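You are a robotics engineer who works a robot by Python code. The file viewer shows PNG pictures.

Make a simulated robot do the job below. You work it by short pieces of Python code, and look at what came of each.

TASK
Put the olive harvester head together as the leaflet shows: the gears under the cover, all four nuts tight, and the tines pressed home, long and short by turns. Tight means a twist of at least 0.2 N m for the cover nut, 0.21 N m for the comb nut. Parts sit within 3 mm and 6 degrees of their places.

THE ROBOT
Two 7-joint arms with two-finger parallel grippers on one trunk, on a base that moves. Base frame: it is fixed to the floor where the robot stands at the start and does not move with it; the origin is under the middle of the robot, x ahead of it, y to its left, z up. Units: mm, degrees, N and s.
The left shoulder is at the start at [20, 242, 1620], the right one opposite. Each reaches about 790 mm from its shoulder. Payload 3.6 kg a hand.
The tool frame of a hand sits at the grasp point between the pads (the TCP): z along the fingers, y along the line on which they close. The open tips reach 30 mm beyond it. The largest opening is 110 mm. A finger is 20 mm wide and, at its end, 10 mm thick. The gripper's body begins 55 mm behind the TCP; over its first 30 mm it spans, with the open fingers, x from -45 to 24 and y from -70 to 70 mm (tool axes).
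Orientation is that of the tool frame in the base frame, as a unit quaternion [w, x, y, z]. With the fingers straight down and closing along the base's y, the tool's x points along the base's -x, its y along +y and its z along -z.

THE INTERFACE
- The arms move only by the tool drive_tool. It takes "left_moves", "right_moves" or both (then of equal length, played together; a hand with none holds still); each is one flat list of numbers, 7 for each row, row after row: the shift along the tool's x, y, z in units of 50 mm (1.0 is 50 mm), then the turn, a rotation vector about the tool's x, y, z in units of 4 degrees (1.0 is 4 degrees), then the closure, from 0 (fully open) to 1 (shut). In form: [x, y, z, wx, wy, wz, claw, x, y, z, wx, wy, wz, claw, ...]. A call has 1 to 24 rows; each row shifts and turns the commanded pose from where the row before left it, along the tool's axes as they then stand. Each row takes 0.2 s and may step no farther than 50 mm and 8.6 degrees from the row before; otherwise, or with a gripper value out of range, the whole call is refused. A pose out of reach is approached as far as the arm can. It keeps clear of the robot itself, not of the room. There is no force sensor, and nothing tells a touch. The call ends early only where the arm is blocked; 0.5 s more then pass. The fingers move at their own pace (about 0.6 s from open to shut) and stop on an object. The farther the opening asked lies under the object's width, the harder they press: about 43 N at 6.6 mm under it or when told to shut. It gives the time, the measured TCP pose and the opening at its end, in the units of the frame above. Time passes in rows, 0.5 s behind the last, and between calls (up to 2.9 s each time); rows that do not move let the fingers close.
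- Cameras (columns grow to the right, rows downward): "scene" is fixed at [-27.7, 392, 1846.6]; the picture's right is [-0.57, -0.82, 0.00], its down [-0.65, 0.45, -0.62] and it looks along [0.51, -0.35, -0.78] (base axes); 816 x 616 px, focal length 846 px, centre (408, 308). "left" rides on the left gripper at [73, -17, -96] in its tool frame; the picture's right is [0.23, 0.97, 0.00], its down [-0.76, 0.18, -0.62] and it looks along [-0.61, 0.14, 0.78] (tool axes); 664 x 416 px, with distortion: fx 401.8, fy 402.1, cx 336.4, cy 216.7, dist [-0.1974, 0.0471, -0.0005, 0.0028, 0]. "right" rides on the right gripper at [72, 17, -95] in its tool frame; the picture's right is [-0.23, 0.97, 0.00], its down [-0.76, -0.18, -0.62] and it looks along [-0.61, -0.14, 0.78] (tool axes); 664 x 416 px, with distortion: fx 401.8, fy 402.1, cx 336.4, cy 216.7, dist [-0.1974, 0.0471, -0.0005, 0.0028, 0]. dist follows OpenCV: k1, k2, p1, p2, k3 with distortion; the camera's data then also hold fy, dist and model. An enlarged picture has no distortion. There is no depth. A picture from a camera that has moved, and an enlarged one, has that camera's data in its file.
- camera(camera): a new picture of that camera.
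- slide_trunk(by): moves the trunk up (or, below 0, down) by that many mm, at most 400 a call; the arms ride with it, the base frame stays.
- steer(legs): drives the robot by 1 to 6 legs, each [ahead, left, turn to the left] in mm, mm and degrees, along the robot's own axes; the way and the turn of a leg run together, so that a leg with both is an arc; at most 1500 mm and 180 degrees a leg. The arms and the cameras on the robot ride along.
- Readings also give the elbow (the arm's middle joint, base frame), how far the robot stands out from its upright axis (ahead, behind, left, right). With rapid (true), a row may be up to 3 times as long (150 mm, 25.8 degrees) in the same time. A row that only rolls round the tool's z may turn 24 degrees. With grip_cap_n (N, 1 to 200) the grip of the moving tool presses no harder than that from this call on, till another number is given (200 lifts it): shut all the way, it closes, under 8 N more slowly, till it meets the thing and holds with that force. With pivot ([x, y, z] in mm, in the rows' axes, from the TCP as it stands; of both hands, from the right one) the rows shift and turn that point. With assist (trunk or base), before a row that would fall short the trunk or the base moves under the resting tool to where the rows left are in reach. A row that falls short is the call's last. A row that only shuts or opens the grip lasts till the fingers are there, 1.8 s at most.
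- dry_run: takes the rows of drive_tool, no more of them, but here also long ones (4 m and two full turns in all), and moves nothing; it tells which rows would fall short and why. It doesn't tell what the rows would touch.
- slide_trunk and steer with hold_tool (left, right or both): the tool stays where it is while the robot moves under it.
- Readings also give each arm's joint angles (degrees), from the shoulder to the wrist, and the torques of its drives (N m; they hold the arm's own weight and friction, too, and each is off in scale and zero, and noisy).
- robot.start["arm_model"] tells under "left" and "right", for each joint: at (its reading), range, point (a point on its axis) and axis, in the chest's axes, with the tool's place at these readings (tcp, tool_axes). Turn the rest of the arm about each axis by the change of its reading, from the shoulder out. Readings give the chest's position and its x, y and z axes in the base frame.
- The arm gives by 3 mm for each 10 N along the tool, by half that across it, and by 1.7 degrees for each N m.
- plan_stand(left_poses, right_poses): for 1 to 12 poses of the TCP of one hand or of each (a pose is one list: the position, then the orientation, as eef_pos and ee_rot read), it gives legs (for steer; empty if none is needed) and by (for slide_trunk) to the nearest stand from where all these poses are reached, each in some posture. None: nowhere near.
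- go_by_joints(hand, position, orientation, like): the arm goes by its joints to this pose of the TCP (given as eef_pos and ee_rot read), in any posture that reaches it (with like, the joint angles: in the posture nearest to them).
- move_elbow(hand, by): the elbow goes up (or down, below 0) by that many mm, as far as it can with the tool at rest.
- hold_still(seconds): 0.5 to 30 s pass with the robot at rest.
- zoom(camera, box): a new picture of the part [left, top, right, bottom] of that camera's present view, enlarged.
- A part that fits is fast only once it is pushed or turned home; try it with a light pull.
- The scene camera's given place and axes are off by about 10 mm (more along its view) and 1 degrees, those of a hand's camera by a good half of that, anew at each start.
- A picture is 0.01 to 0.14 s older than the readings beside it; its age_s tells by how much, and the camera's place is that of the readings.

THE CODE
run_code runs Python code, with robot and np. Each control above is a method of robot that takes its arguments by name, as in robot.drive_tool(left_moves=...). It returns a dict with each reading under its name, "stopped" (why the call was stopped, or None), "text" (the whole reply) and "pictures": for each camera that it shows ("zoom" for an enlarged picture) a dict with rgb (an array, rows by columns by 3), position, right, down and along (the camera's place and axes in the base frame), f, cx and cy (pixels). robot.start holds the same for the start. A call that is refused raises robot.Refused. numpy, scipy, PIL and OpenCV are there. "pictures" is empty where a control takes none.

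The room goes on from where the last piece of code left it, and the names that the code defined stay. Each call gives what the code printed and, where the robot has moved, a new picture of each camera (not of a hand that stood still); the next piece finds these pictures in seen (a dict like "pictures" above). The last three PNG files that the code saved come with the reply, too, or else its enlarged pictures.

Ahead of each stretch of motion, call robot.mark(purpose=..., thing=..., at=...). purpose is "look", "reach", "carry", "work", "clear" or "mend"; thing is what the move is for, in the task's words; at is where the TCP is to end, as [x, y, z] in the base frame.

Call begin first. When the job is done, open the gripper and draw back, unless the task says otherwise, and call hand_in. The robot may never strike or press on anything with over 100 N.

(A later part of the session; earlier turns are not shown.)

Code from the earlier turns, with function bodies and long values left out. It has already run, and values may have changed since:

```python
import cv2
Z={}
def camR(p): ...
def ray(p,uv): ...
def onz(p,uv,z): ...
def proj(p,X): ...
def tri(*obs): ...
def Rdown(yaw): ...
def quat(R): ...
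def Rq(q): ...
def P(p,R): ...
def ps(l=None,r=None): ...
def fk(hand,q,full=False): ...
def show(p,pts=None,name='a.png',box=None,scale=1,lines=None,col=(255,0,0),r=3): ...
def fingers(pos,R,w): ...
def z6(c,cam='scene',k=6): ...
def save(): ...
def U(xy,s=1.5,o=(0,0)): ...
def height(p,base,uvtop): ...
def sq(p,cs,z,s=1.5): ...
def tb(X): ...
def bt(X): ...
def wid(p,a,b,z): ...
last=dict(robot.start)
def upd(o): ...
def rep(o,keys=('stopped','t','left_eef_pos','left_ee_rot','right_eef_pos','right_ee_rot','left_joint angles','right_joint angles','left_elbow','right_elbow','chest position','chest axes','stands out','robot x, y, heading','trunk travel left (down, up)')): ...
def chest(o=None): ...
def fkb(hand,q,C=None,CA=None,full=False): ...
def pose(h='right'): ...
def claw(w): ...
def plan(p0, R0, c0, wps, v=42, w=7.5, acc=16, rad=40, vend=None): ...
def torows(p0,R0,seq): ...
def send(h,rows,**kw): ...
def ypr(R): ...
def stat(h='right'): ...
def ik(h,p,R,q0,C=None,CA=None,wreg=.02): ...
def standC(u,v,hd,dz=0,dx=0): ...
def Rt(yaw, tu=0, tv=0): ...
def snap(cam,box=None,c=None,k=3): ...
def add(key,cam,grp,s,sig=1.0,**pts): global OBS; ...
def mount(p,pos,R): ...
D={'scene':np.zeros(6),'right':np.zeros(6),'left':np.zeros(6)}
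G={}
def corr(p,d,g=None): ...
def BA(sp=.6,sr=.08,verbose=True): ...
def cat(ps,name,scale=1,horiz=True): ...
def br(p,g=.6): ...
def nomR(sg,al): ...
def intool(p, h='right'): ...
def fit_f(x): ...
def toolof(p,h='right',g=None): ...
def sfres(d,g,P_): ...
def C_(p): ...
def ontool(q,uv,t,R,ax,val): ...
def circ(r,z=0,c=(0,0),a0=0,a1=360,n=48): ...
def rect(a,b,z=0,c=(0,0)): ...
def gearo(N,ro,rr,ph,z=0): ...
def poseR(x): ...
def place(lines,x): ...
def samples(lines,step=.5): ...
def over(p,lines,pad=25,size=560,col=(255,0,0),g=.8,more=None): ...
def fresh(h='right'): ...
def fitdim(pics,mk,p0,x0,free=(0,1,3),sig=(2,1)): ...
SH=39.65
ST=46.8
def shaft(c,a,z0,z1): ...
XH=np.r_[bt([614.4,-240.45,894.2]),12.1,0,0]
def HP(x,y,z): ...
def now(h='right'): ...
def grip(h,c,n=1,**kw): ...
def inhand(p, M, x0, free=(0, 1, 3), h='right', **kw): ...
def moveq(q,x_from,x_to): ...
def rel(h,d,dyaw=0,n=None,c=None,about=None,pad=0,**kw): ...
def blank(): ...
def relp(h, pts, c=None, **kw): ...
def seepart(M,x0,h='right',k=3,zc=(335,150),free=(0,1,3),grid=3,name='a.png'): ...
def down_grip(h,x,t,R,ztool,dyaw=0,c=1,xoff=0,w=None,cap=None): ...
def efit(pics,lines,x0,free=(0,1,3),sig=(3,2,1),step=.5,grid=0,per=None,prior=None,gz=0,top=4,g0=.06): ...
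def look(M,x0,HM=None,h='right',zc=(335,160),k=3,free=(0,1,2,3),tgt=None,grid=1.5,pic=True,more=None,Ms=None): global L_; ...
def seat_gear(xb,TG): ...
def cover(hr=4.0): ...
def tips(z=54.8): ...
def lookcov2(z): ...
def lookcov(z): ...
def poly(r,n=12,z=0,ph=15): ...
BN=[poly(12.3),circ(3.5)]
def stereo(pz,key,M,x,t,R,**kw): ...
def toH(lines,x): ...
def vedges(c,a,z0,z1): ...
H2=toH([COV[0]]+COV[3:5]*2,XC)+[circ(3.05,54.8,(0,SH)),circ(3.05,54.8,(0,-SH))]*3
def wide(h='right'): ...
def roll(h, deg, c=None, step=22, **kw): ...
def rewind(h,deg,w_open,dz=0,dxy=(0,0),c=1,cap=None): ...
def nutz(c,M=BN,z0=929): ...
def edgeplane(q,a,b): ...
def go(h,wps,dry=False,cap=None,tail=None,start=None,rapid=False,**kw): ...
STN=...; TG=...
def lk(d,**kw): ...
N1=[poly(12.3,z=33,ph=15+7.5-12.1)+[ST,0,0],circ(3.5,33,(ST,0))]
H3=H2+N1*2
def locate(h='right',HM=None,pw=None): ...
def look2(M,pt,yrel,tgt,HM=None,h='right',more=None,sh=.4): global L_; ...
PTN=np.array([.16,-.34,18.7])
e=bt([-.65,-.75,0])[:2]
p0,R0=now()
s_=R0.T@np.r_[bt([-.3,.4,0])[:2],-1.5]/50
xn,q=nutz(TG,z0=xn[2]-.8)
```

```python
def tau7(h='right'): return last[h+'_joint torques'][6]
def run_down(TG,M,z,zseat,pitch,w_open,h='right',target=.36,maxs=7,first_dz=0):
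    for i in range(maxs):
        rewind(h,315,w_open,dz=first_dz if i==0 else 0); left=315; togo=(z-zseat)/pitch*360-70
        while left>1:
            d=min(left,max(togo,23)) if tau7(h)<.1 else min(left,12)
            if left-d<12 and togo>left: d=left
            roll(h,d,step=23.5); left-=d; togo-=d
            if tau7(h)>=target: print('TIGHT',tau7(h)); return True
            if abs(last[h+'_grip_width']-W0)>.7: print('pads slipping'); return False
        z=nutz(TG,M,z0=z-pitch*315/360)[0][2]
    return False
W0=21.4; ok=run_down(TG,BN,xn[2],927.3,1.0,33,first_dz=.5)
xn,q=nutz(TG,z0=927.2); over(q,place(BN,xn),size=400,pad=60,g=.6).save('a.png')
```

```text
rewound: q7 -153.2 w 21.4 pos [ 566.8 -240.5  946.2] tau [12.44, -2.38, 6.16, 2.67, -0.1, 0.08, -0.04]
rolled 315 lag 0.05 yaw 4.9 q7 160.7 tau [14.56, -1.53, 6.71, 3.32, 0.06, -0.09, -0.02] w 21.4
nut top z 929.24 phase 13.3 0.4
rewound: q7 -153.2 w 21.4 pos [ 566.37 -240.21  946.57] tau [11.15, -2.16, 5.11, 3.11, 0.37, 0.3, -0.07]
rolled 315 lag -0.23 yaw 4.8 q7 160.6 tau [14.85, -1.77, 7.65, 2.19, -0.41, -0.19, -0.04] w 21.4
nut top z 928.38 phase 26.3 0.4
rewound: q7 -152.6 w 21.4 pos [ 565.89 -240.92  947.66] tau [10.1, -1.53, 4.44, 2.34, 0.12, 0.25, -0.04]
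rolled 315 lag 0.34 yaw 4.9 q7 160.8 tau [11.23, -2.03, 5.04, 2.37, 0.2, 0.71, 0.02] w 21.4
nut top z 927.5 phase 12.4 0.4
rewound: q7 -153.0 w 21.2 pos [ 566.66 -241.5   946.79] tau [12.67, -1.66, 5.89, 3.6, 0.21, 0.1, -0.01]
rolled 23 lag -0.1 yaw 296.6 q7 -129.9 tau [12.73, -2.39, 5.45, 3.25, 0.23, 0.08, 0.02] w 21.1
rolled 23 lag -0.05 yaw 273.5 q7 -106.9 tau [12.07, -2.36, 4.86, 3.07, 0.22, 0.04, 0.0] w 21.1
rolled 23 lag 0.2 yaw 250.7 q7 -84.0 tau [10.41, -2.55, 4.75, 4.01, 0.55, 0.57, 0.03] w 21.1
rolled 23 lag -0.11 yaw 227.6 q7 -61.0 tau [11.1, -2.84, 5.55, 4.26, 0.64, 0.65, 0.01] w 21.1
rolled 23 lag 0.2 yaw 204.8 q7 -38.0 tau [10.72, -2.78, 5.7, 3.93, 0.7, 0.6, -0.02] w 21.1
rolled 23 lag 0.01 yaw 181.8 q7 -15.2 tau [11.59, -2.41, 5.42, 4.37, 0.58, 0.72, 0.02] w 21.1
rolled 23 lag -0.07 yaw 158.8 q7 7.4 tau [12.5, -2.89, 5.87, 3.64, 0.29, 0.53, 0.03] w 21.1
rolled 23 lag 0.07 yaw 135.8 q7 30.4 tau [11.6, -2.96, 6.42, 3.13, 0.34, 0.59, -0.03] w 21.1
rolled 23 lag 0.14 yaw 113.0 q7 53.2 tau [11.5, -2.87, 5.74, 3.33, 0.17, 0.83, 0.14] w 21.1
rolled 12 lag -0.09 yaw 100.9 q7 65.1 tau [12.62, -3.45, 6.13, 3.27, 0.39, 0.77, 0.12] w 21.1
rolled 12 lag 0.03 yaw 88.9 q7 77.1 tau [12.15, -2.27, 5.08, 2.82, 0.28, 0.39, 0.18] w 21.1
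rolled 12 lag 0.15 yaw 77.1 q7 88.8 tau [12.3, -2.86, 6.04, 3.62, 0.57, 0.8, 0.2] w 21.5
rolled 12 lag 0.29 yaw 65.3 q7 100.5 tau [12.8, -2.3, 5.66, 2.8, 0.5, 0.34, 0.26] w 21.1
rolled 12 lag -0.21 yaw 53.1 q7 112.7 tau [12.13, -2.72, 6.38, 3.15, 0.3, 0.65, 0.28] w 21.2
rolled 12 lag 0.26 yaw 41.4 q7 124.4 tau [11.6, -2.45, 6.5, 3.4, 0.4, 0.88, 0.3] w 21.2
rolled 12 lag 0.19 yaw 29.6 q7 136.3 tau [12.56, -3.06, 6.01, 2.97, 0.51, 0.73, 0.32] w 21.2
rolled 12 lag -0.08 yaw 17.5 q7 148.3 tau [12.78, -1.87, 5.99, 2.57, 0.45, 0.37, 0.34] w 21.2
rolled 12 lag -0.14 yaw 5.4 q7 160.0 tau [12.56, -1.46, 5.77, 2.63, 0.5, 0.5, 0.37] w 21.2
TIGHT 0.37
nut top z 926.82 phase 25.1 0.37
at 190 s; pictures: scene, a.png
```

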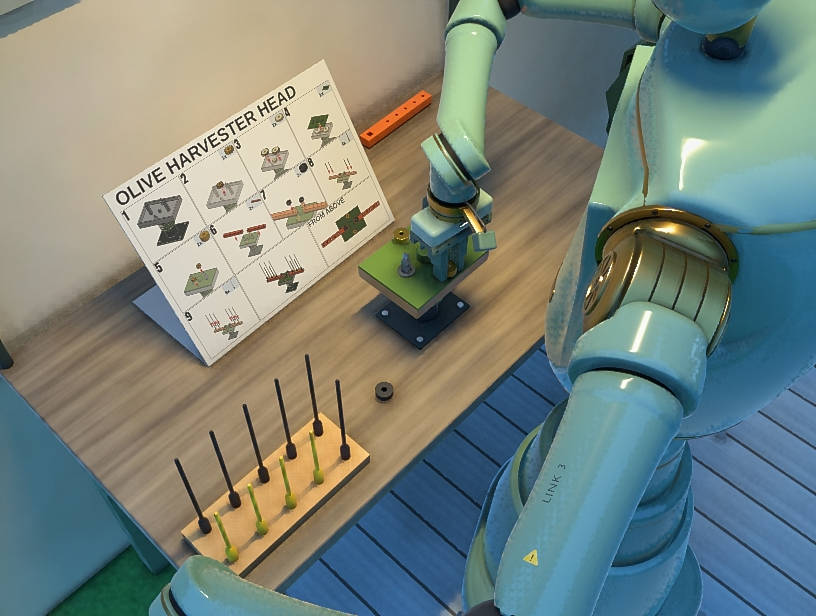

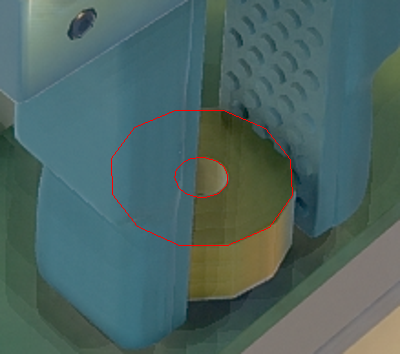

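```python
q=C_(Z['comb6']); zc_=799.6
X=sq(q,[(249,492),(816,87),(898,133),(332,542)],zc_); Q=sq(q,[(341,457),(377,479),(342,503),(306,481)],zc_); c=Q.mean(0)
Hs=np.array([onz(q,U(c_),zc_) for c_ in [(500.5,365.5),(581.5,307),(661.5,249.5),(740,193),(818,137.5)]]); ax=Hs[-1]-c; ax/=np.linalg.norm(ax); print(np.linalg.norm(Hs-c,axis=1),(X-c)@ax,np.degrees(np.arctan2(ax[1],ax[0])),height(q,X[3],U((334,619))))
HOL=np.array([49.45,75.2,101.0,126.7,152.4])
def comb(hole=3.25): return [rect(181.1,23.9,0,(76.0,0)),rect(10.45,10.45)]+[circ(hole,0,(x_,0),n=24) for x_ in HOL]
CB=comb()
X_c1,s_=efit([q],CB,np.r_[c,-76.4],sig=(2,1)); print(tb(X_c1[:3]),X_c1[3],s_)
X_c1b,s_=efit([q,C_(Z['wall1'])],CB,X_c1,free=(0,1,2,3),grid=2,gz=2,sig=(2,1)); print(tb(X_c1b[:3]),X_c1b[3],s_)
a=onz(C_(Z['gears6']),U((1018,801)),zc_); qq=corr(Z['r_gear'],D['right'],G['r0']); b=onz(qq,U((290,342),2),zc_); print(tb(a),tb(b),np.linalg.norm(a-b))
X_c2=np.r_[a,np.degrees(np.arctan2(*(b-a)[1::-1])),0,0]; print(X_c2)
qw=C_(Z['wall0']); print('wall/bench edge',[tb(onz(qw,uv,778)) for uv in ((3,78),(100,215),(175,312))])
cat([over(q,place(CB,X_c1),size=600),over(C_(Z['wall1']),place(CB,X_c1b),size=500)],'a.png')
```

```text
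centre [1063.3  -335.79  799.6 ] sides [182.65  24.13 182.38  23.93] ang [14.11 13.17 14.05 13.8 ]
 centre [1044.98 -262.55  799.6 ] sides [10.51 10.52 10.48 10.55] ang [13.09 12.63 13.24 12.8 ]
[ 49.84  75.84 101.84 127.75 153.71] [-15.7  166.95 166.56 -15.82] -75.90826803158679 -20.8600502364609
[ 967.78 -474.64  799.6 ] -75.9535428848845 0.5808871996187904
[ 967.57 -474.    800.28] -76.1370890874321 0.32479522529335914
[ 491.15 -568.86  799.6 ] [ 482.78 -722.04  799.6 ] 153.40716494338383
[ 598.69 -454.31  799.6   -81.13    0.      0.  ]
wall/bench edge [array([1025.06, -494.04,  778.  ]), array([1021.03, -409.75,  778.  ]), array([1019.74, -324.37,  778.  ])]
at 190 s; pictures: a.png
```

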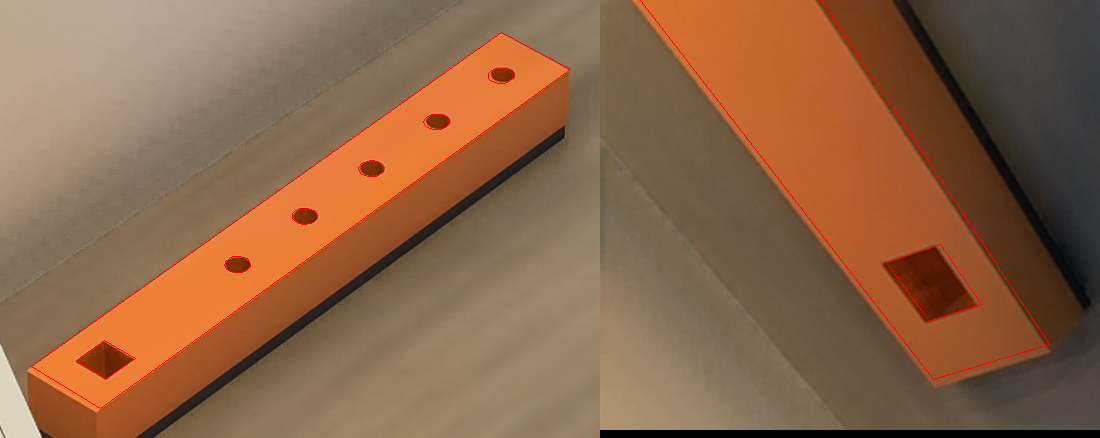

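```python
HOL=np.array([49.85,75.85,101.8,127.75,153.7])
def comb(hole=3.25): return [rect(182.6,24.0,0,(75.5,0)),rect(10.5,10.5)]+[circ(hole,0,(x_,0),n=24) for x_ in HOL]
CB=comb(); X_c1,s_=efit([C_(Z['comb6'])],CB,X_c1,sig=(2,1)); print(X_c1,s_)
robot.mark(purpose='clear',thing='brass cover nut 2',at=list(HP(-ST,0,105)))
grip('right',claw(36))
DG=38; g=X_c2[:3]+poseR(X_c2)@[DG,0,0]; RC=Rdown(X_c2[3]+180); p,R=now()
W=[(np.r_[p[:2],1000],None,None),(bt([635,-370,985]),Rdown(45),None),(bt([590,-530,885]),Rdown(85),claw(46)),(np.r_[g[:2],862],RC,None),(np.r_[g[:2],835],None,None)]
robot.mark(purpose='reach',thing='comb 1',at=[g[0],g[1],811])
if go('right',W,dry=True):
    go('right',W,vend=9,rad=30); pz=wide(); t,R=toolof(pz)
    x,s_=efit([C_(pz)],CB,X_c2,free=(0,1,2,3),grid=3,gz=2,sig=(2,1),step=.7); print(x,s_,R.T@(x[:3]-t),(x[3]-ypr(R)[0])%360); over(C_(pz),place(CB,x),size=600,more=fingers(t,R,46)).save('a.png')
```

```text
[1045.17 -262.49  799.6   -75.93    0.      0.  ] 0.6247470720997327
width 36.4 t 190.8
18 rows: every row is in reach
right t 195.0 pos [ 605.4 -494.   834.5] uvz [ 489.46 -609.07  834.5 ] yaw,tilt [98.6   0.18  0.14] w 46.1 
  q [43.0, 84.9, -121.7, 133.6, 24.4, -56.1, 39.0] tau [0.33, 6.95, 0.15, 4.16, -0.17, -0.12, 0.0]
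  cam-derived [ 606.44 -495.11  833.94] [98.54  0.29  0.03] err [ 1.88 -3.25 -1.06]
[ 599.81 -455.24  801.22  -81.78    0.      0.  ] 0.3496684204165579 [-40.38   0.8   32.75] 179.6841147231035
at 195 s; pictures: scene, right, a.png
```

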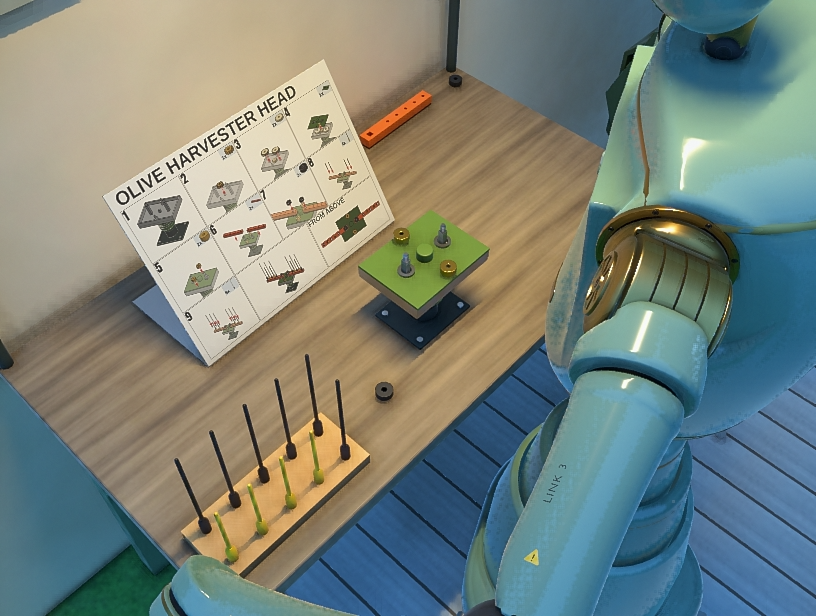

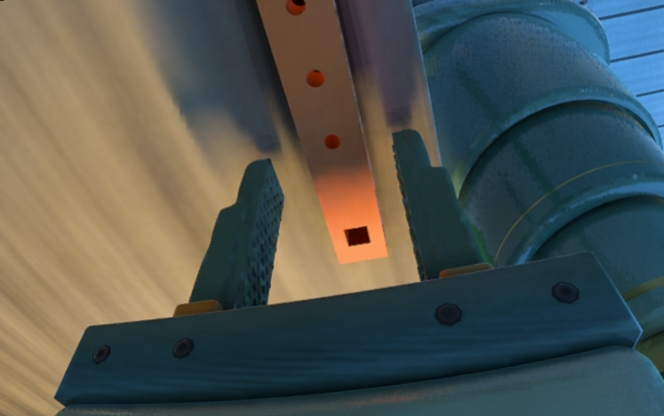

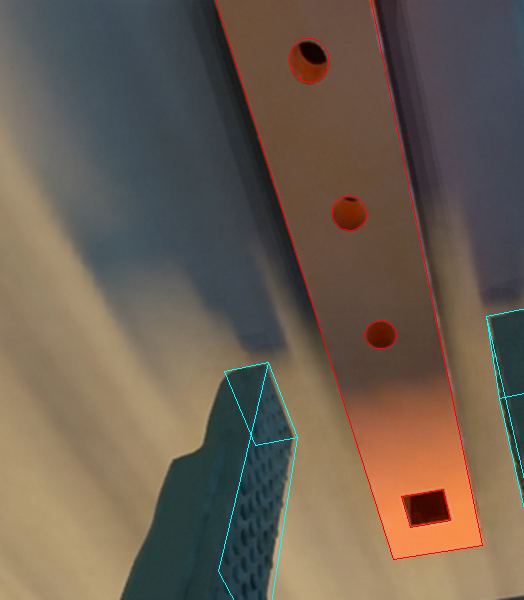

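```python
w=down_grip('right',x,t,R,12.0,-.3,xoff=-39.5,w=38)
pz=wide(); xi,sc_,q=inhand(pz,CB,[39.5,0,-12,180],free=(0,1,2,3),grid=1.5,gz=1.5,sig=(2,1),step=.7); print(xi,sc_); over(q,place(CB,xi),size=400).save('b.png')
Rg=Rdown(102.1+180-(xi[3]-180)); tgt=HP(0,SH,55+21+8-xi[2])-Rg@[-xi[0],xi[1],0]; p,R0=now()
W=[(p+[0,0,50],None,None),(bt([595,-525,905]),Rdown(118),None),(bt([650,-385,1005]),Rdown(180),None),(tgt+[0,0,20],Rg,None),(tgt,None,None)]
robot.mark(purpose='carry',thing='comb 1',at=list(HP(0,SH+39.5,55)))
if 20<w<25 and go('right',W,dry=True,w=8.4,v=36):
    go('right',W,vend=7,rad=30,w=8.4,v=36); TG=np.r_[HP(0,SH,22.2+21),102.1]; p,R=now()
    H3=H2+N1*2+[poly(12.3,z=32.7,ph=15+25.1-12.1)+[-ST,0,0],circ(3.5,32.7,(-ST,0))]*2
    xh,s1,t,R,qw=locate(); qs=C_(snap('scene',c=(375,275),k=4)); print(xh-XH,s1,tb(t))
    x0=np.r_[t+R@[-xi[0],xi[1],-xi[2]],102.1,0,0]
    xa,s2=efit([qw,qs],CB,x0,free=(0,1,2,3),grid=1.5,gz=1.5,sig=(2,1),step=.7); xb,s3=efit([qw,qs],CB,xa,free=range(6),sig=(1.5,1),step=.7); print(tb(xa[:3]),xa[3],s2,tb(xb[:3]),xb[3:],s3,'to target',tb(TG[:3]-xb[:3]))
    cat([over(qw,place(H3,XH),size=560,more=place(CB,xb)),over(qs,place(CB,xb),size=700,more=place(tips(),XH))],'a.png')
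```

```text
right t 196.5 pos [ 605.7 -490.9  814.1] uvz [ 490.4 -606.1  814.1] yaw,tilt [98.6   0.18  0.14] w 23.4 
  q [41.5, 80.8, -121.5, 129.6, 22.9, -55.2, 41.7] tau [1.56, 7.07, 0.17, 3.85, -0.16, 0.06, -0.06]
[ 36.18  -0.11 -10.7  179.37   0.     0.  ] 0.31488530750939037
28 rows: every row is in reach
right t 203.4 pos [632.2 -32.7 987.6] uvz [ 611.59 -163.43  987.6 ] yaw,tilt [-77.09  -0.23   0.1 ] w 0.0 
  q [76.5, 13.8, -90.5, 101.0, 106.6, -107.3, -124.9] tau [14.49, -2.85, 6.82, 1.32, -0.15, -0.01, -0.05]
  cam-derived [634.1  -31.95 988.39] [-77.08  -0.19   0.13] err [-0.7   1.42 -0.52]
[-0.12  0.7   0.42 -0.01  0.    0.  ] 0.2585425087620201 [ 613.56 -163.79  987.96]
[ 616.25 -196.04  980.43] 102.74194900058367 0.11838264694921241 [ 616.27 -195.77  980.71] [102.83  -0.08  -1.45] 0.11930682846493948 to target [ -1.93  -5.03 -43.31]
at 203 s; pictures: scene, right, b.png, a.png
```

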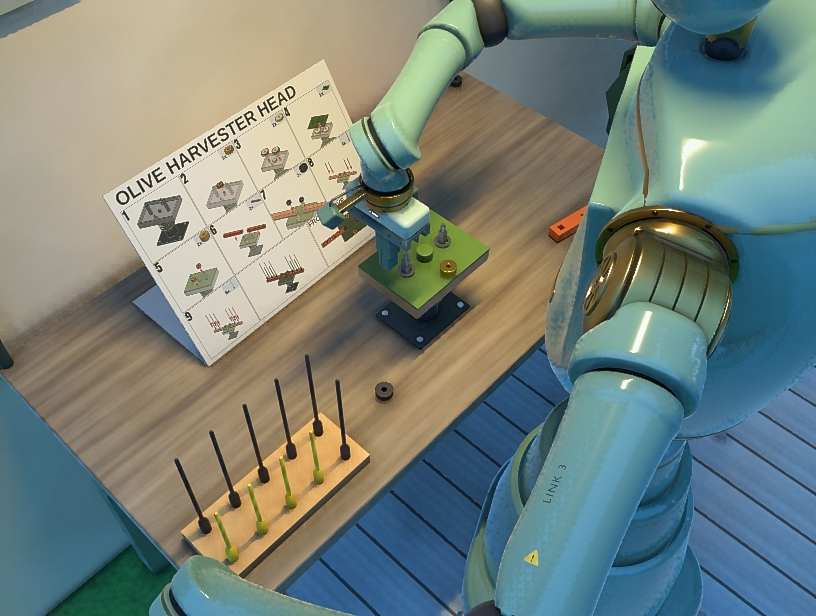

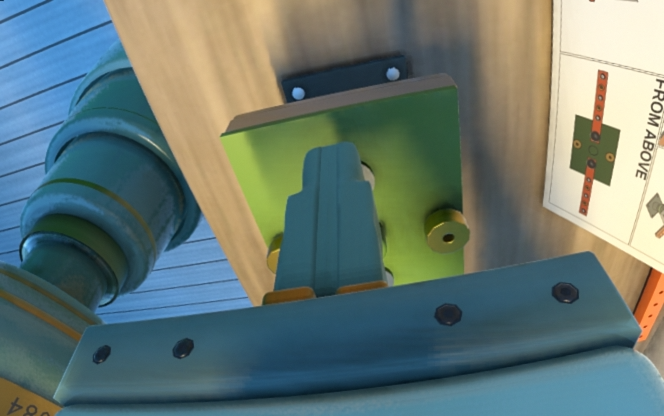

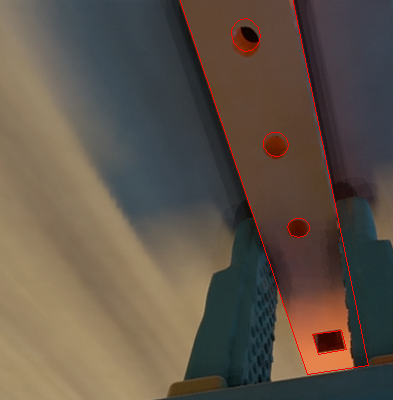

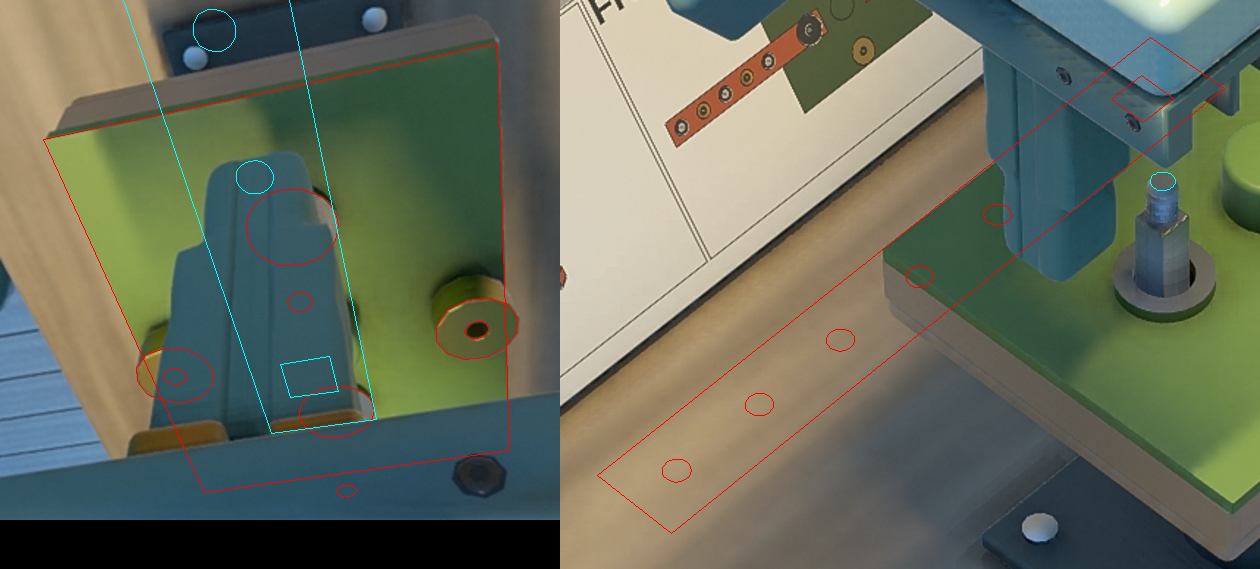

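```python
Z['drop']=snap('scene',c=(570,222),k=6); show(Z['drop'],name='a.png',scale=1.2)
show(br(pz if False else Z['wall0'],1),name='c.png',scale=.02)
x6,s6,q=inhand(wide() if False else pz,CB,xi,free=range(6),sig=(2,1),step=.7); print('at grip, 6dof',x6,s6); over(q,place(CB,x6),size=700,pad=60).save('b.png')
```

```text
at grip, 6dof [ 36.81  -0.25 -11.42 179.24  -1.31   0.82] 0.3232746100110096
at 203 s; pictures: a.png, c.png, b.png
```

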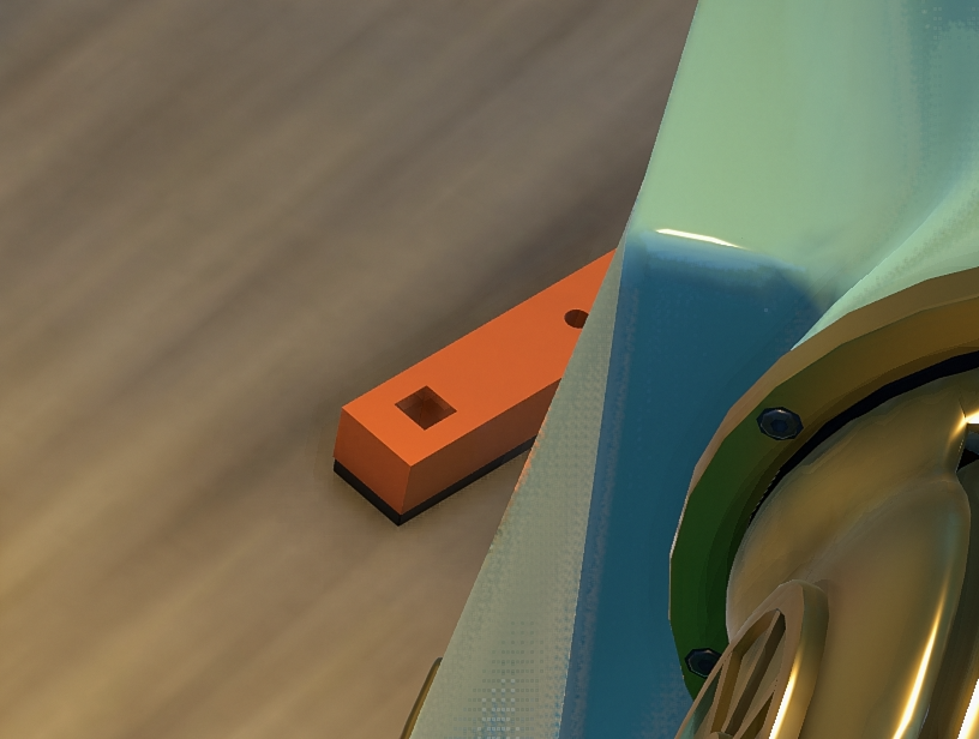

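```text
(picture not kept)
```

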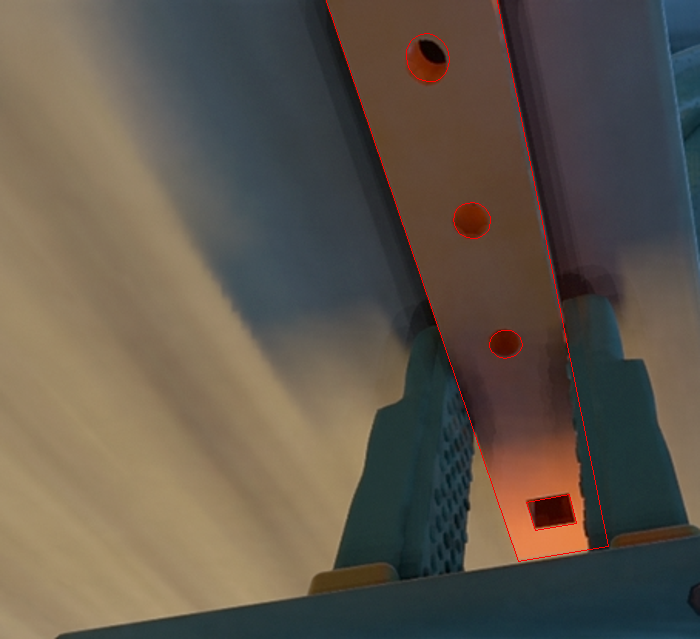

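```python
q=C_(Z['drop']); a=onz(q,U((426,407),1.2),799); b=onz(q,U((578,319),1.2),799); print(tb(a),tb(b),np.linalg.norm(a-b))
X_c2,s_=efit([q],CB,np.r_[a,np.degrees(np.arctan2(*(b-a)[1::-1]))],sig=(2,1)); print(tb(X_c2[:3]),X_c2,s_)
DG=76; g=X_c2[:3]+poseR(X_c2)@[DG,0,0]; RC=Rdown(X_c2[3]+180); p,R=now(); print(tb(g))
W=[(p+[0,0,22],None,claw(10)),(bt([640,-375,1000]),Rdown(185),claw(40)),(bt([600,-510,895]),Rdown(125),claw(48)),(np.r_[g[:2],862],RC,None),(np.r_[g[:2],835],None,None)]
robot.mark(purpose='mend',thing='comb 1',at=[g[0],g[1],810])
if go('right',W,dry=True,w=8.4):
    go('right',W,vend=9,rad=30,w=8.4); pz=wide(); t,R=toolof(pz)
    x,s_=efit([C_(pz)],CB,X_c2,free=(0,1,2,3),grid=3,gz=2,sig=(2,1),step=.7); print(x,s_,R.T@(x[:3]-t),(x[3]-ypr(R)[0])%360); over(C_(pz),place(CB,x),size=600,more=fingers(t,R,48)).save('a.png')
```

```text
[ 557.4 -527.7  799. ] [ 548.6  -576.62  799.  ] 49.69955219228322
[ 557.48 -527.36  799.  ] [ 654.94 -399.93  799.    -87.92    0.      0.  ] 0.2738887789594335
[ 544.39 -602.22  799.  ]
27 rows: every row is in reach
right t 210.4 pos [ 656.7 -476.6  836.7] uvz [ 543.26 -602.72  836.7 ] yaw,tilt [92.27  0.19  0.13] w 47.7 
  q [46.7, 86.0, -114.2, 130.1, 40.1, -54.0, 31.7] tau [2.04, 6.74, 1.67, 3.66, -0.03, -0.12, -0.05]
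  cam-derived [ 658.19 -477.07  835.71] [92.21  0.17  0.02] err [ 0.48 -1.19  0.71]
[ 655.1  -400.08  800.37  -88.26    0.      0.  ] 0.3974815977124269 [-77.02   0.21  35.4 ] 179.5243389483275
at 210 s; pictures: scene, right, a.png
```

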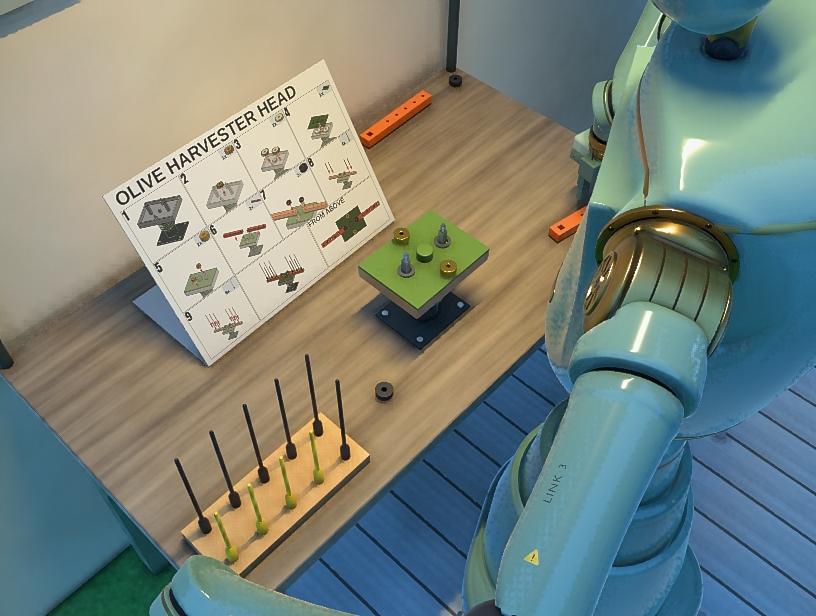

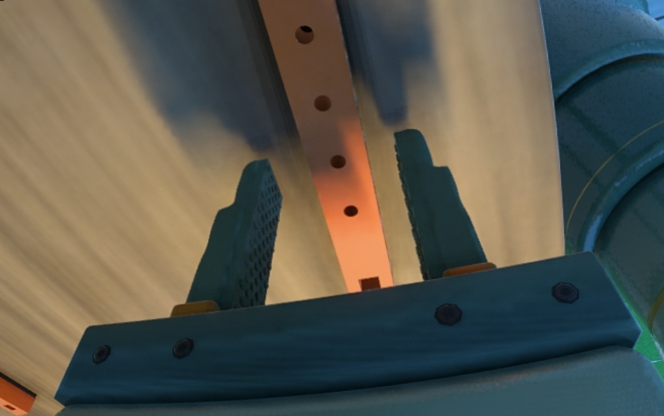

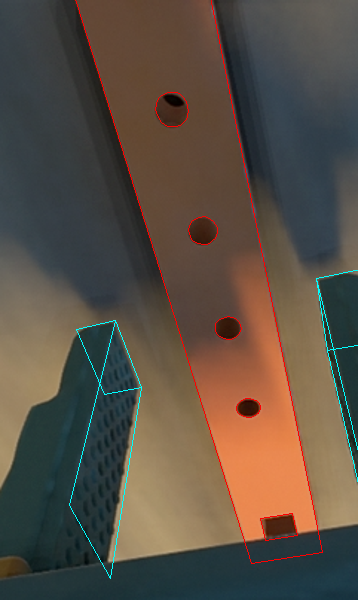

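```python
w=down_grip('right',x,t,R,10.8,-.45,xoff=-76,w=38)
pz=wide(); xi,sc_,q=inhand(pz,CB,[76,0,-11,180],free=(0,1,2,3),grid=2,gz=1.5,sig=(2,1),step=.7); print(xi,sc_); i1=over(q,place(CB,xi),size=420)
robot.mark(purpose='carry',thing='comb 1',at=list(HP(0,SH+76,54)))
relp('right',[(0,0,4),(0,0,12),(0,0,20),(0,0,25)])
pz=wide(); xi2,sc_,q=inhand(pz,CB,xi,free=range(6),grid=1.5,gz=1.5,sig=(2,1),step=.7); print(xi2,sc_); cat([i1,over(q,place(CB,xi2),size=420)],'a.png')
```

```text
right t 211.9 pos [ 657.4 -475.6  812.2] uvz [ 544.15 -601.89  812.2 ] yaw,tilt [91.62  0.   -0.  ] w 23.4 
  q [44.7, 81.8, -114.4, 125.4, 37.3, -51.8, 34.4] tau [1.87, 6.32, 1.23, 3.31, -0.11, 0.16, -0.06]
[ 75.02  -0.09  -9.6  179.77   0.     0.  ] 0.2554039595093619
moved [-0.32 -1.12 23.65] asked [ 0.  0. 25.] tau [2.74, 6.92, 1.86, 3.71, -0.08, -0.08, -0.03] w 23.4
[ 76.44  -0.55 -12.75 179.92  -0.37   0.43] 0.2808567997052737
at 213 s; pictures: scene, right, a.png
```

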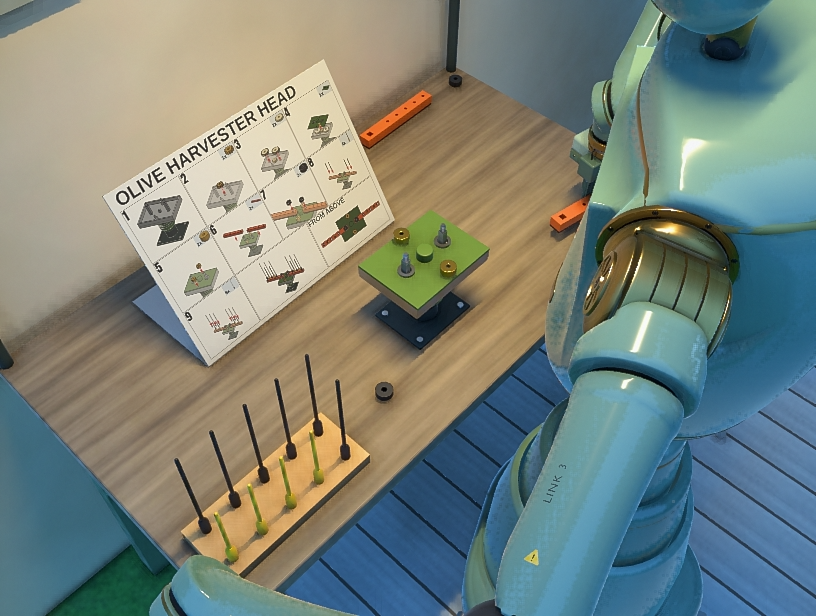

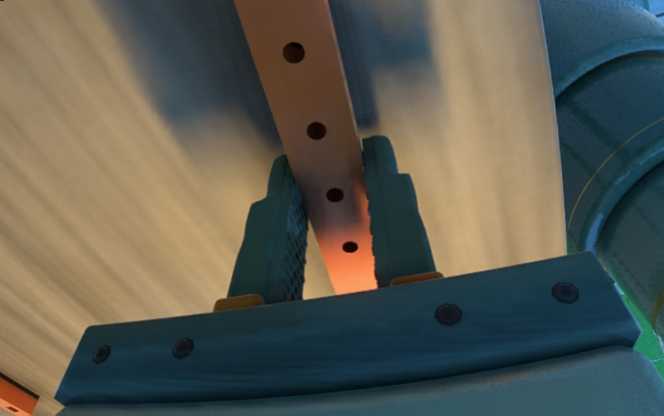

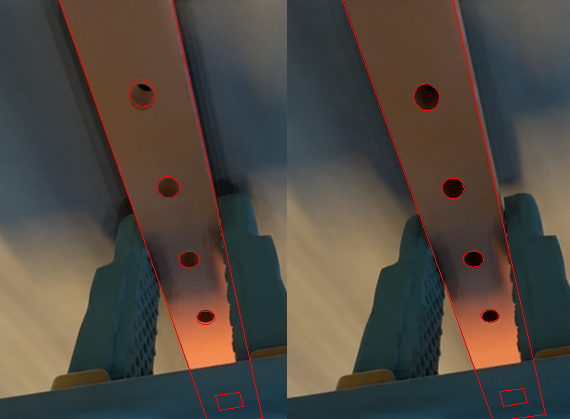

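```python
def holes_px(p,xi_):
    q=corr(intool(p),D['right']); F=np.diag([-1.,1,-1])
    for k in ('position','right','down','along'): q[k]=F@q[k]
    out=[]
    for hx in HOL[:4]:
        c=place([np.array([[hx,0,0.]])],xi_)[0][0]; r,s_=efit([q],[circ(3.25,n=24)],np.r_[c,0],free=(0,1),grid=1.5,sig=(1.5,1),step=.3); out.append(r[:2])
    return np.array(out)
Z['cb_a']=pz; ha=holes_px(pz,xi2); print(ha.T)
Rg=Rdown(282.1); p,R0=now()
W=[(p+[2,4,22],None,None),(bt([615,-520,905]),Rdown(110),None),(bt([660,-450,965]),Rdown(140),None)]
if go('right',W,dry=True,w=7,v=26):
    go('right',W,rad=30,w=7,v=26,acc=9)
    pz=wide(); hb=holes_px(pz,xi2); print(hb.T); xi3,sc_,q=inhand(pz,CB,xi2,free=range(6),grid=1.5,gz=1.5,sig=(2,1),step=.7); print(xi3,sc_); over(q,place(CB,xi3),size=420).save('a.png')
```

```text
[[ 27.15   0.85 -25.39 -51.42]
 [ -0.36  -0.39  -0.35  -0.36]]
11 rows: every row is in reach
right t 216.4 pos [ 738.6 -301.8  966.4] uvz [ 659.71 -448.77  966.4 ] yaw,tilt [139.87  -0.16  -0.04] w 23.4 
  q [79.3, 69.6, -102.4, 133.3, 93.8, -89.2, -10.0] tau [8.58, 1.26, 5.31, 2.01, -0.12, -0.04, -0.01]
  cam-derived [ 740.21 -302.68  966.07] [139.96  -0.06  -0.14] err [1.07 0.26 1.07]
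[[ 27.11   0.81 -25.4  -51.45]
 [ -0.38  -0.38  -0.37  -0.32]]
[ 76.52  -0.57 -12.45 179.9    0.31   0.15] 0.3220596471370713
at 216 s; pictures: scene, right, a.png
```

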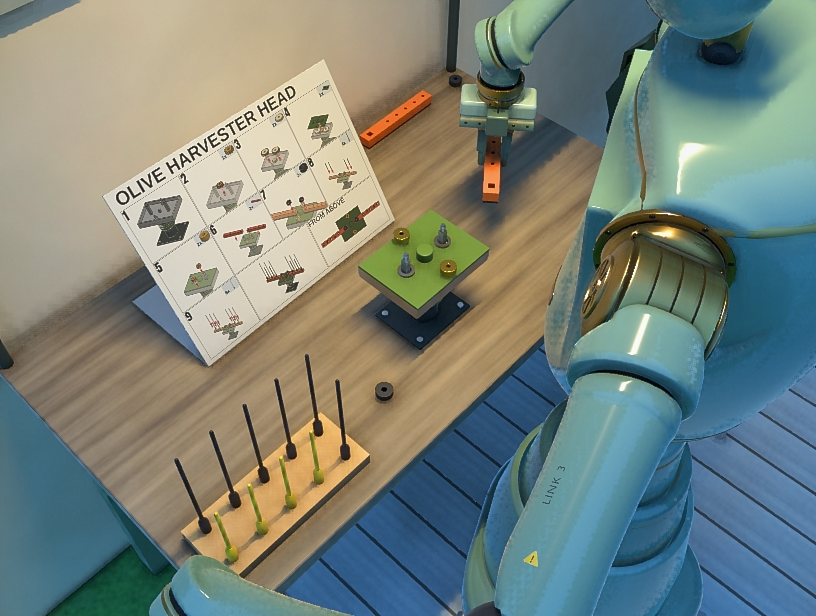

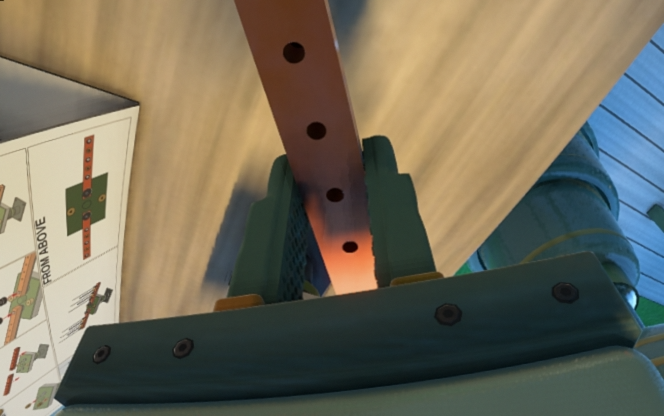

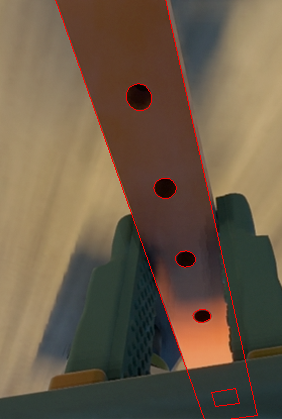

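```python
xi=np.array([76.0,-.4,-11.7,179.9,0,0]); Rg=Rdown(282.2); tgt=HP(0,SH,55+21+8-xi[2])-Rg@[-xi[0],xi[1],0]
W=[(bt([665,-350,1005]),Rdown(185),None),(tgt+[0,0,20],Rg,None),(tgt,None,None)]
def lookcomb(x0,TG,tipc,HM=None):
    global L_
    xh,s1,t,R,qw=locate(HM=HM); mid=place([np.array([[60,0,0.]])],x0)[0][0]; qs=C_(snap('scene',c=proj(C_(Z['s3']),mid),k=4)); qs6=C_(snap('scene',c=proj(C_(Z['s3']),x0[:3]),k=6))
    x0=np.r_[t+R@[-xi[0],xi[1],-xi[2]],x0[3],0,0]; print('shift',(xh-XH)[:4],round(s1,2),'by hand',tb(x0[:3]))
    ends=[CB[0]]+CB[1:2]*3+CB[2:]*3
    xa,s2=efit([qw,qs],ends,x0,free=(0,1,2,3),grid=2,gz=2,sig=(2,1),step=.7,g0=.04); xb,s3=efit([qw,qs],ends,xa,free=range(6),sig=(1.5,1),step=.7,g0=.04)
    print('4dof',tb(xa[:3]),xa[3].round(2),round(s2,2),'6dof',tb(xb[:3]),xb[3].round(2),'tilt about u,v',tb([xb[4],xb[5],0])[:2],round(s3,2),'in tool',R.T@(xb[:3]-t),'\n to target',tb(TG[:3]-xb[:3]),TG[3]-xb[3])
    L_=dict(qw=qw,qs=qs,qs6=qs6,t=t,R=R,x=xb)
    cat([over(qw,place(HM or H3,XH),size=440,more=place(CB,xb)),over(qs,place(CB,xb),size=520),over(qs6,place(CB[1:2],xb),size=300,pad=100,g=.6,more=place([circ(3.05,54.8,tipc)],XH))],'a.png'); return xb
if go('right',W,dry=True,w=7.5,v=32):
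    go('right',W,vend=7,rad=30,w=7.5,v=32,acc=10); TG=np.r_[HP(0,SH,22.2+21),102.1]; p,R=now()
    xb=lookcomb(np.r_[p+R@[-xi[0],xi[1],-xi[2]],102.1,0,0],TG,(0,SH))
```

```text
22 rows: every row is in reach
right t 221.5 pos [625.2   7.5 988.4] uvz [ 613.1  -122.65  988.4 ] yaw,tilt [-78.23   0.32  -0.03] w 23.4 
  q [77.1, 6.9, -89.3, 92.3, 107.5, -108.7, -125.2] tau [15.7, -2.87, 6.97, 1.99, -0.19, 0.05, 0.01]
  cam-derived [624.71   6.58 988.4 ] [-78.25   0.31   0.09] err [-2.27  0.89 -1.5 ]
shift [-1.39  2.24 -6.39 -0.05] 0.18 by hand [ 612.62 -201.92  982.97]
4dof [ 612.24 -203.52  980.45] 101.84 0.33 6dof [ 612.17 -203.45  981.11] 101.79 tilt about u,v [-0.42 -0.5 ] 0.33 in tool [-77.54  -0.85  13.56] 
 to target [  2.16   2.65 -43.71] 0.30565550405344766
at 222 s; pictures: scene, right, a.png
```

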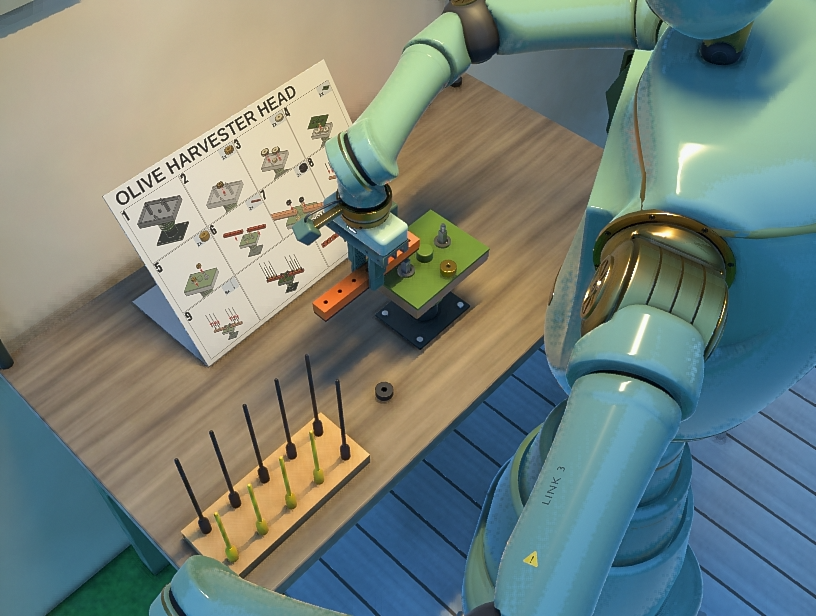

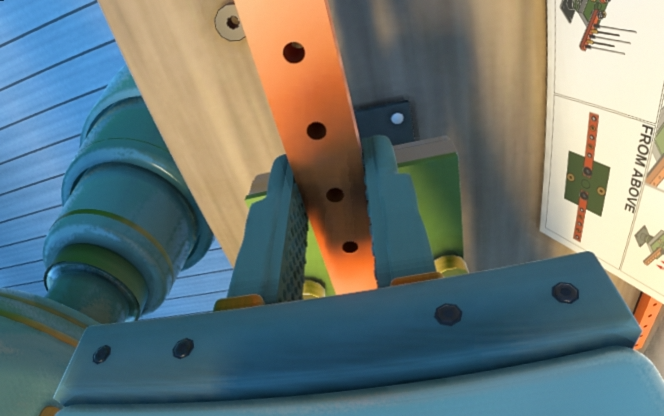

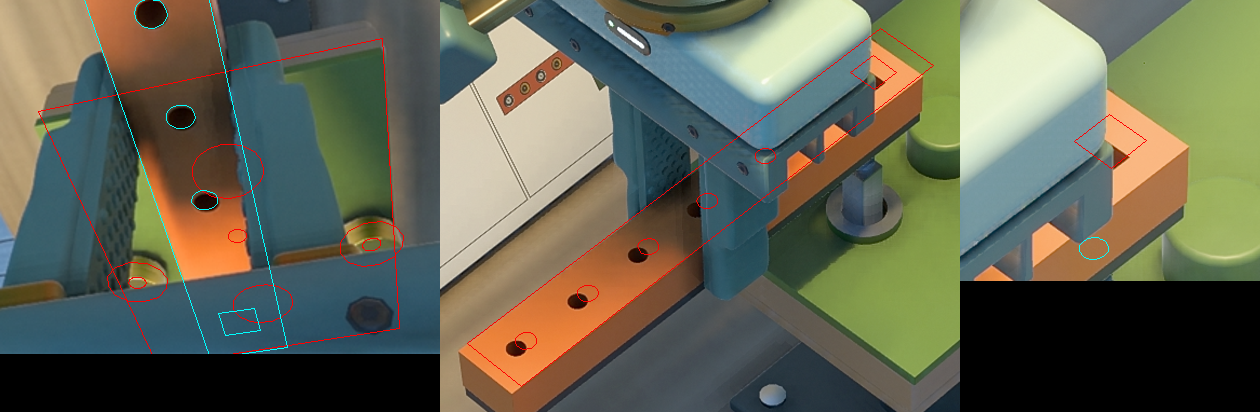

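```python
def score(pics,lines,x,sg=.8,step=1.,g0=.04):
    Ps,Ts=samples(lines,step); R=poseR(x); s_=0
    for p in pics:
        if '_g' not in p:
            I=cv2.GaussianBlur(np.sqrt(p['rgb'].astype(np.float32)/255),(0,0),sg); p['_g']=np.concatenate([cv2.Sobel(I,cv2.CV_32F,1,0),cv2.Sobel(I,cv2.CV_32F,0,1)],2)/8*sg
        g=p['_g']; X=Ps@R.T+x[:3]; a=proj(p,X); t=proj(p,X+.05*Ts@R.T)-a; t/=np.linalg.norm(t,axis=1,keepdims=True)+1e-12
        b=cv2.remap(g[...,:3],*a.astype(np.float32).T[:,:,None],cv2.INTER_LINEAR)[:,0]; c=cv2.remap(g[...,3:].copy(),*a.astype(np.float32).T[:,:,None],cv2.INTER_LINEAR)[:,0]
        m=np.linalg.norm(-b*t[:,1:]+c*t[:,:1],axis=1); s_+=(m/(m+g0)).mean()
    return s_/len(pics)
ENDS=[CB[0]]+CB[1:2]*2+CB[2:]*3
def lookcomb(TG,tipc,HM=None):
    global L_
    HM=HM or H3; pw=wide(); qw=C_(pw); t,R=toolof(pw); tn,Rn=now(); pt=np.array([-xi[0],xi[1],-xi[2]])
    x0=np.r_[tn+Rn@pt,(ypr(Rn)[0]+xi[3]-TG[3]+180)%360-180+TG[3],0,0]; mid=place([np.array([[70,0,0.]])],x0)[0][0]
    qs=C_(snap('scene',c=proj(C_(Z['s3']),mid),k=4.5)); qs6=C_(snap('scene',c=proj(C_(Z['s3']),x0[:3]),k=6))
    xs,s2=efit([qs],ENDS,x0,free=(0,1,3),grid=3,sig=(2,1),step=.7,g0=.04)
    xs,s2=efit([qs],ENDS,xs,free=(0,1,3,4,5),sig=(1.5,1),step=.7,g0=.04,prior=np.array([9,9,9,9,.5,.5]))
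    d=xs[:3]-qs['position']; d/=-d[2]; Xh=t+R@pt; res=[]
    for dz in np.arange(-2.5,2.6,.25):
        X=xs[:3]-d*dz; xh=XH.copy(); xh[:3]-=X-Xh
        res.append((max(score([qw],HM,xh+np.r_[a,b,0,0,0,0]) for a in (-.25,0,.25) for b in (-.25,0,.25)),dz))
    dz=max(res,key=lambda r:r[0]-.001*r[1]**2)[1]; xb=xs.copy(); xb[:3]-=d*dz; xh=XH.copy(); xh[:3]-=xb[:3]-Xh
    print('readings',tb(x0[:3]),'scene',tb(xs[:3]),xs[3].round(2),'tilt',tb([xs[4],xs[5],0])[:2],round(s2,2),'dz',dz,'scores',np.round([r[0] for r in res[::2]],3),'\n comb',tb(xb[:3]),'to target',tb(TG[:3]-xb[:3]),round(TG[3]-xb[3],2))
    qw=moveq(qw,xh,XH); L_=dict(qw=qw,qs=qs,qs6=qs6,x=xb)
    cat([over(qw,place(HM,XH),size=440,more=place(CB,xb)),over(qs,place(CB,xb),size=520),over(qs6,place(CB[1:2],xb),size=300,pad=100,g=.6,more=place([circ(3.05,54.8,tipc)],XH))],'a.png'); return xb
xb=lookcomb(TG,(0,SH))
```

```text
readings [ 612.11 -199.04  976.65] scene [ 614.52 -200.85  976.65] 101.84 tilt [-0.02 -0.07] 0.53 dz 1.5 scores [0.11 0.12 0.12 0.13 0.14 0.15 0.16 0.16 0.16 0.16 0.16] 
 comb [ 613.55 -199.83  978.15] to target [  0.78  -0.97 -40.75] 0.26
at 222 s; pictures: a.png
```

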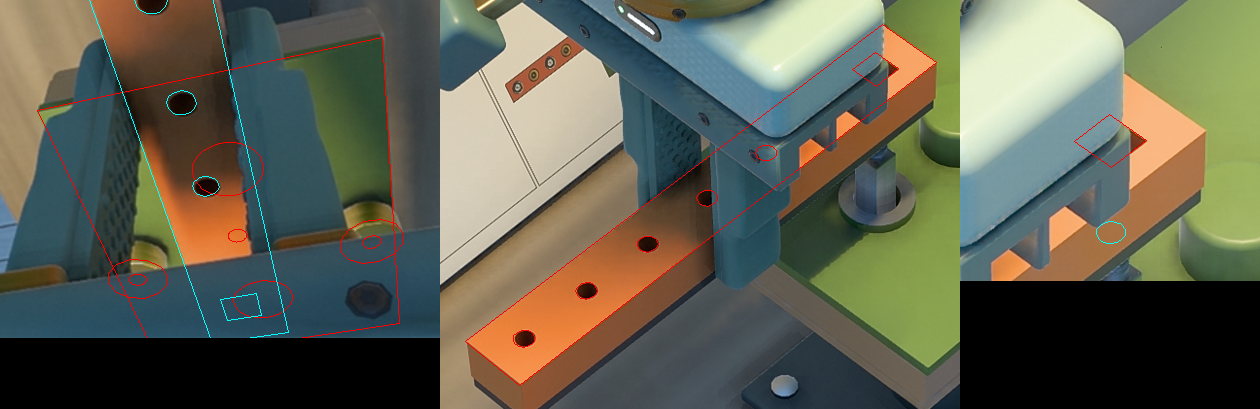

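```python
e=(TG[:2]-xb[:2])*.8
relp('right',[(*e,-3,.2),(*e,-8,.2),(*e,-13,.2),(*e,-18,.2)])
xb=lookcomb(TG,(0,SH))
```

```text
moved [  0.95  -1.86 -17.17] asked [  0.62  -0.78 -18.  ] tau [15.68, -3.06, 6.64, 2.1, -0.21, -0.04, 0.0] w 23.4
readings [ 613.81 -200.89  959.4 ] scene [ 615.33 -201.2   959.4 ] 102.34 tilt [ 0.01 -0.06] 0.56 dz -0.25 scores [0.09 0.09 0.09 0.09 0.09 0.09 0.09 0.09 0.09 0.09 0.08] 
 comb [ 615.49 -201.37  959.15] to target [ -1.16   0.57 -21.75] -0.24
at 223 s; pictures: scene, right, a.png
```

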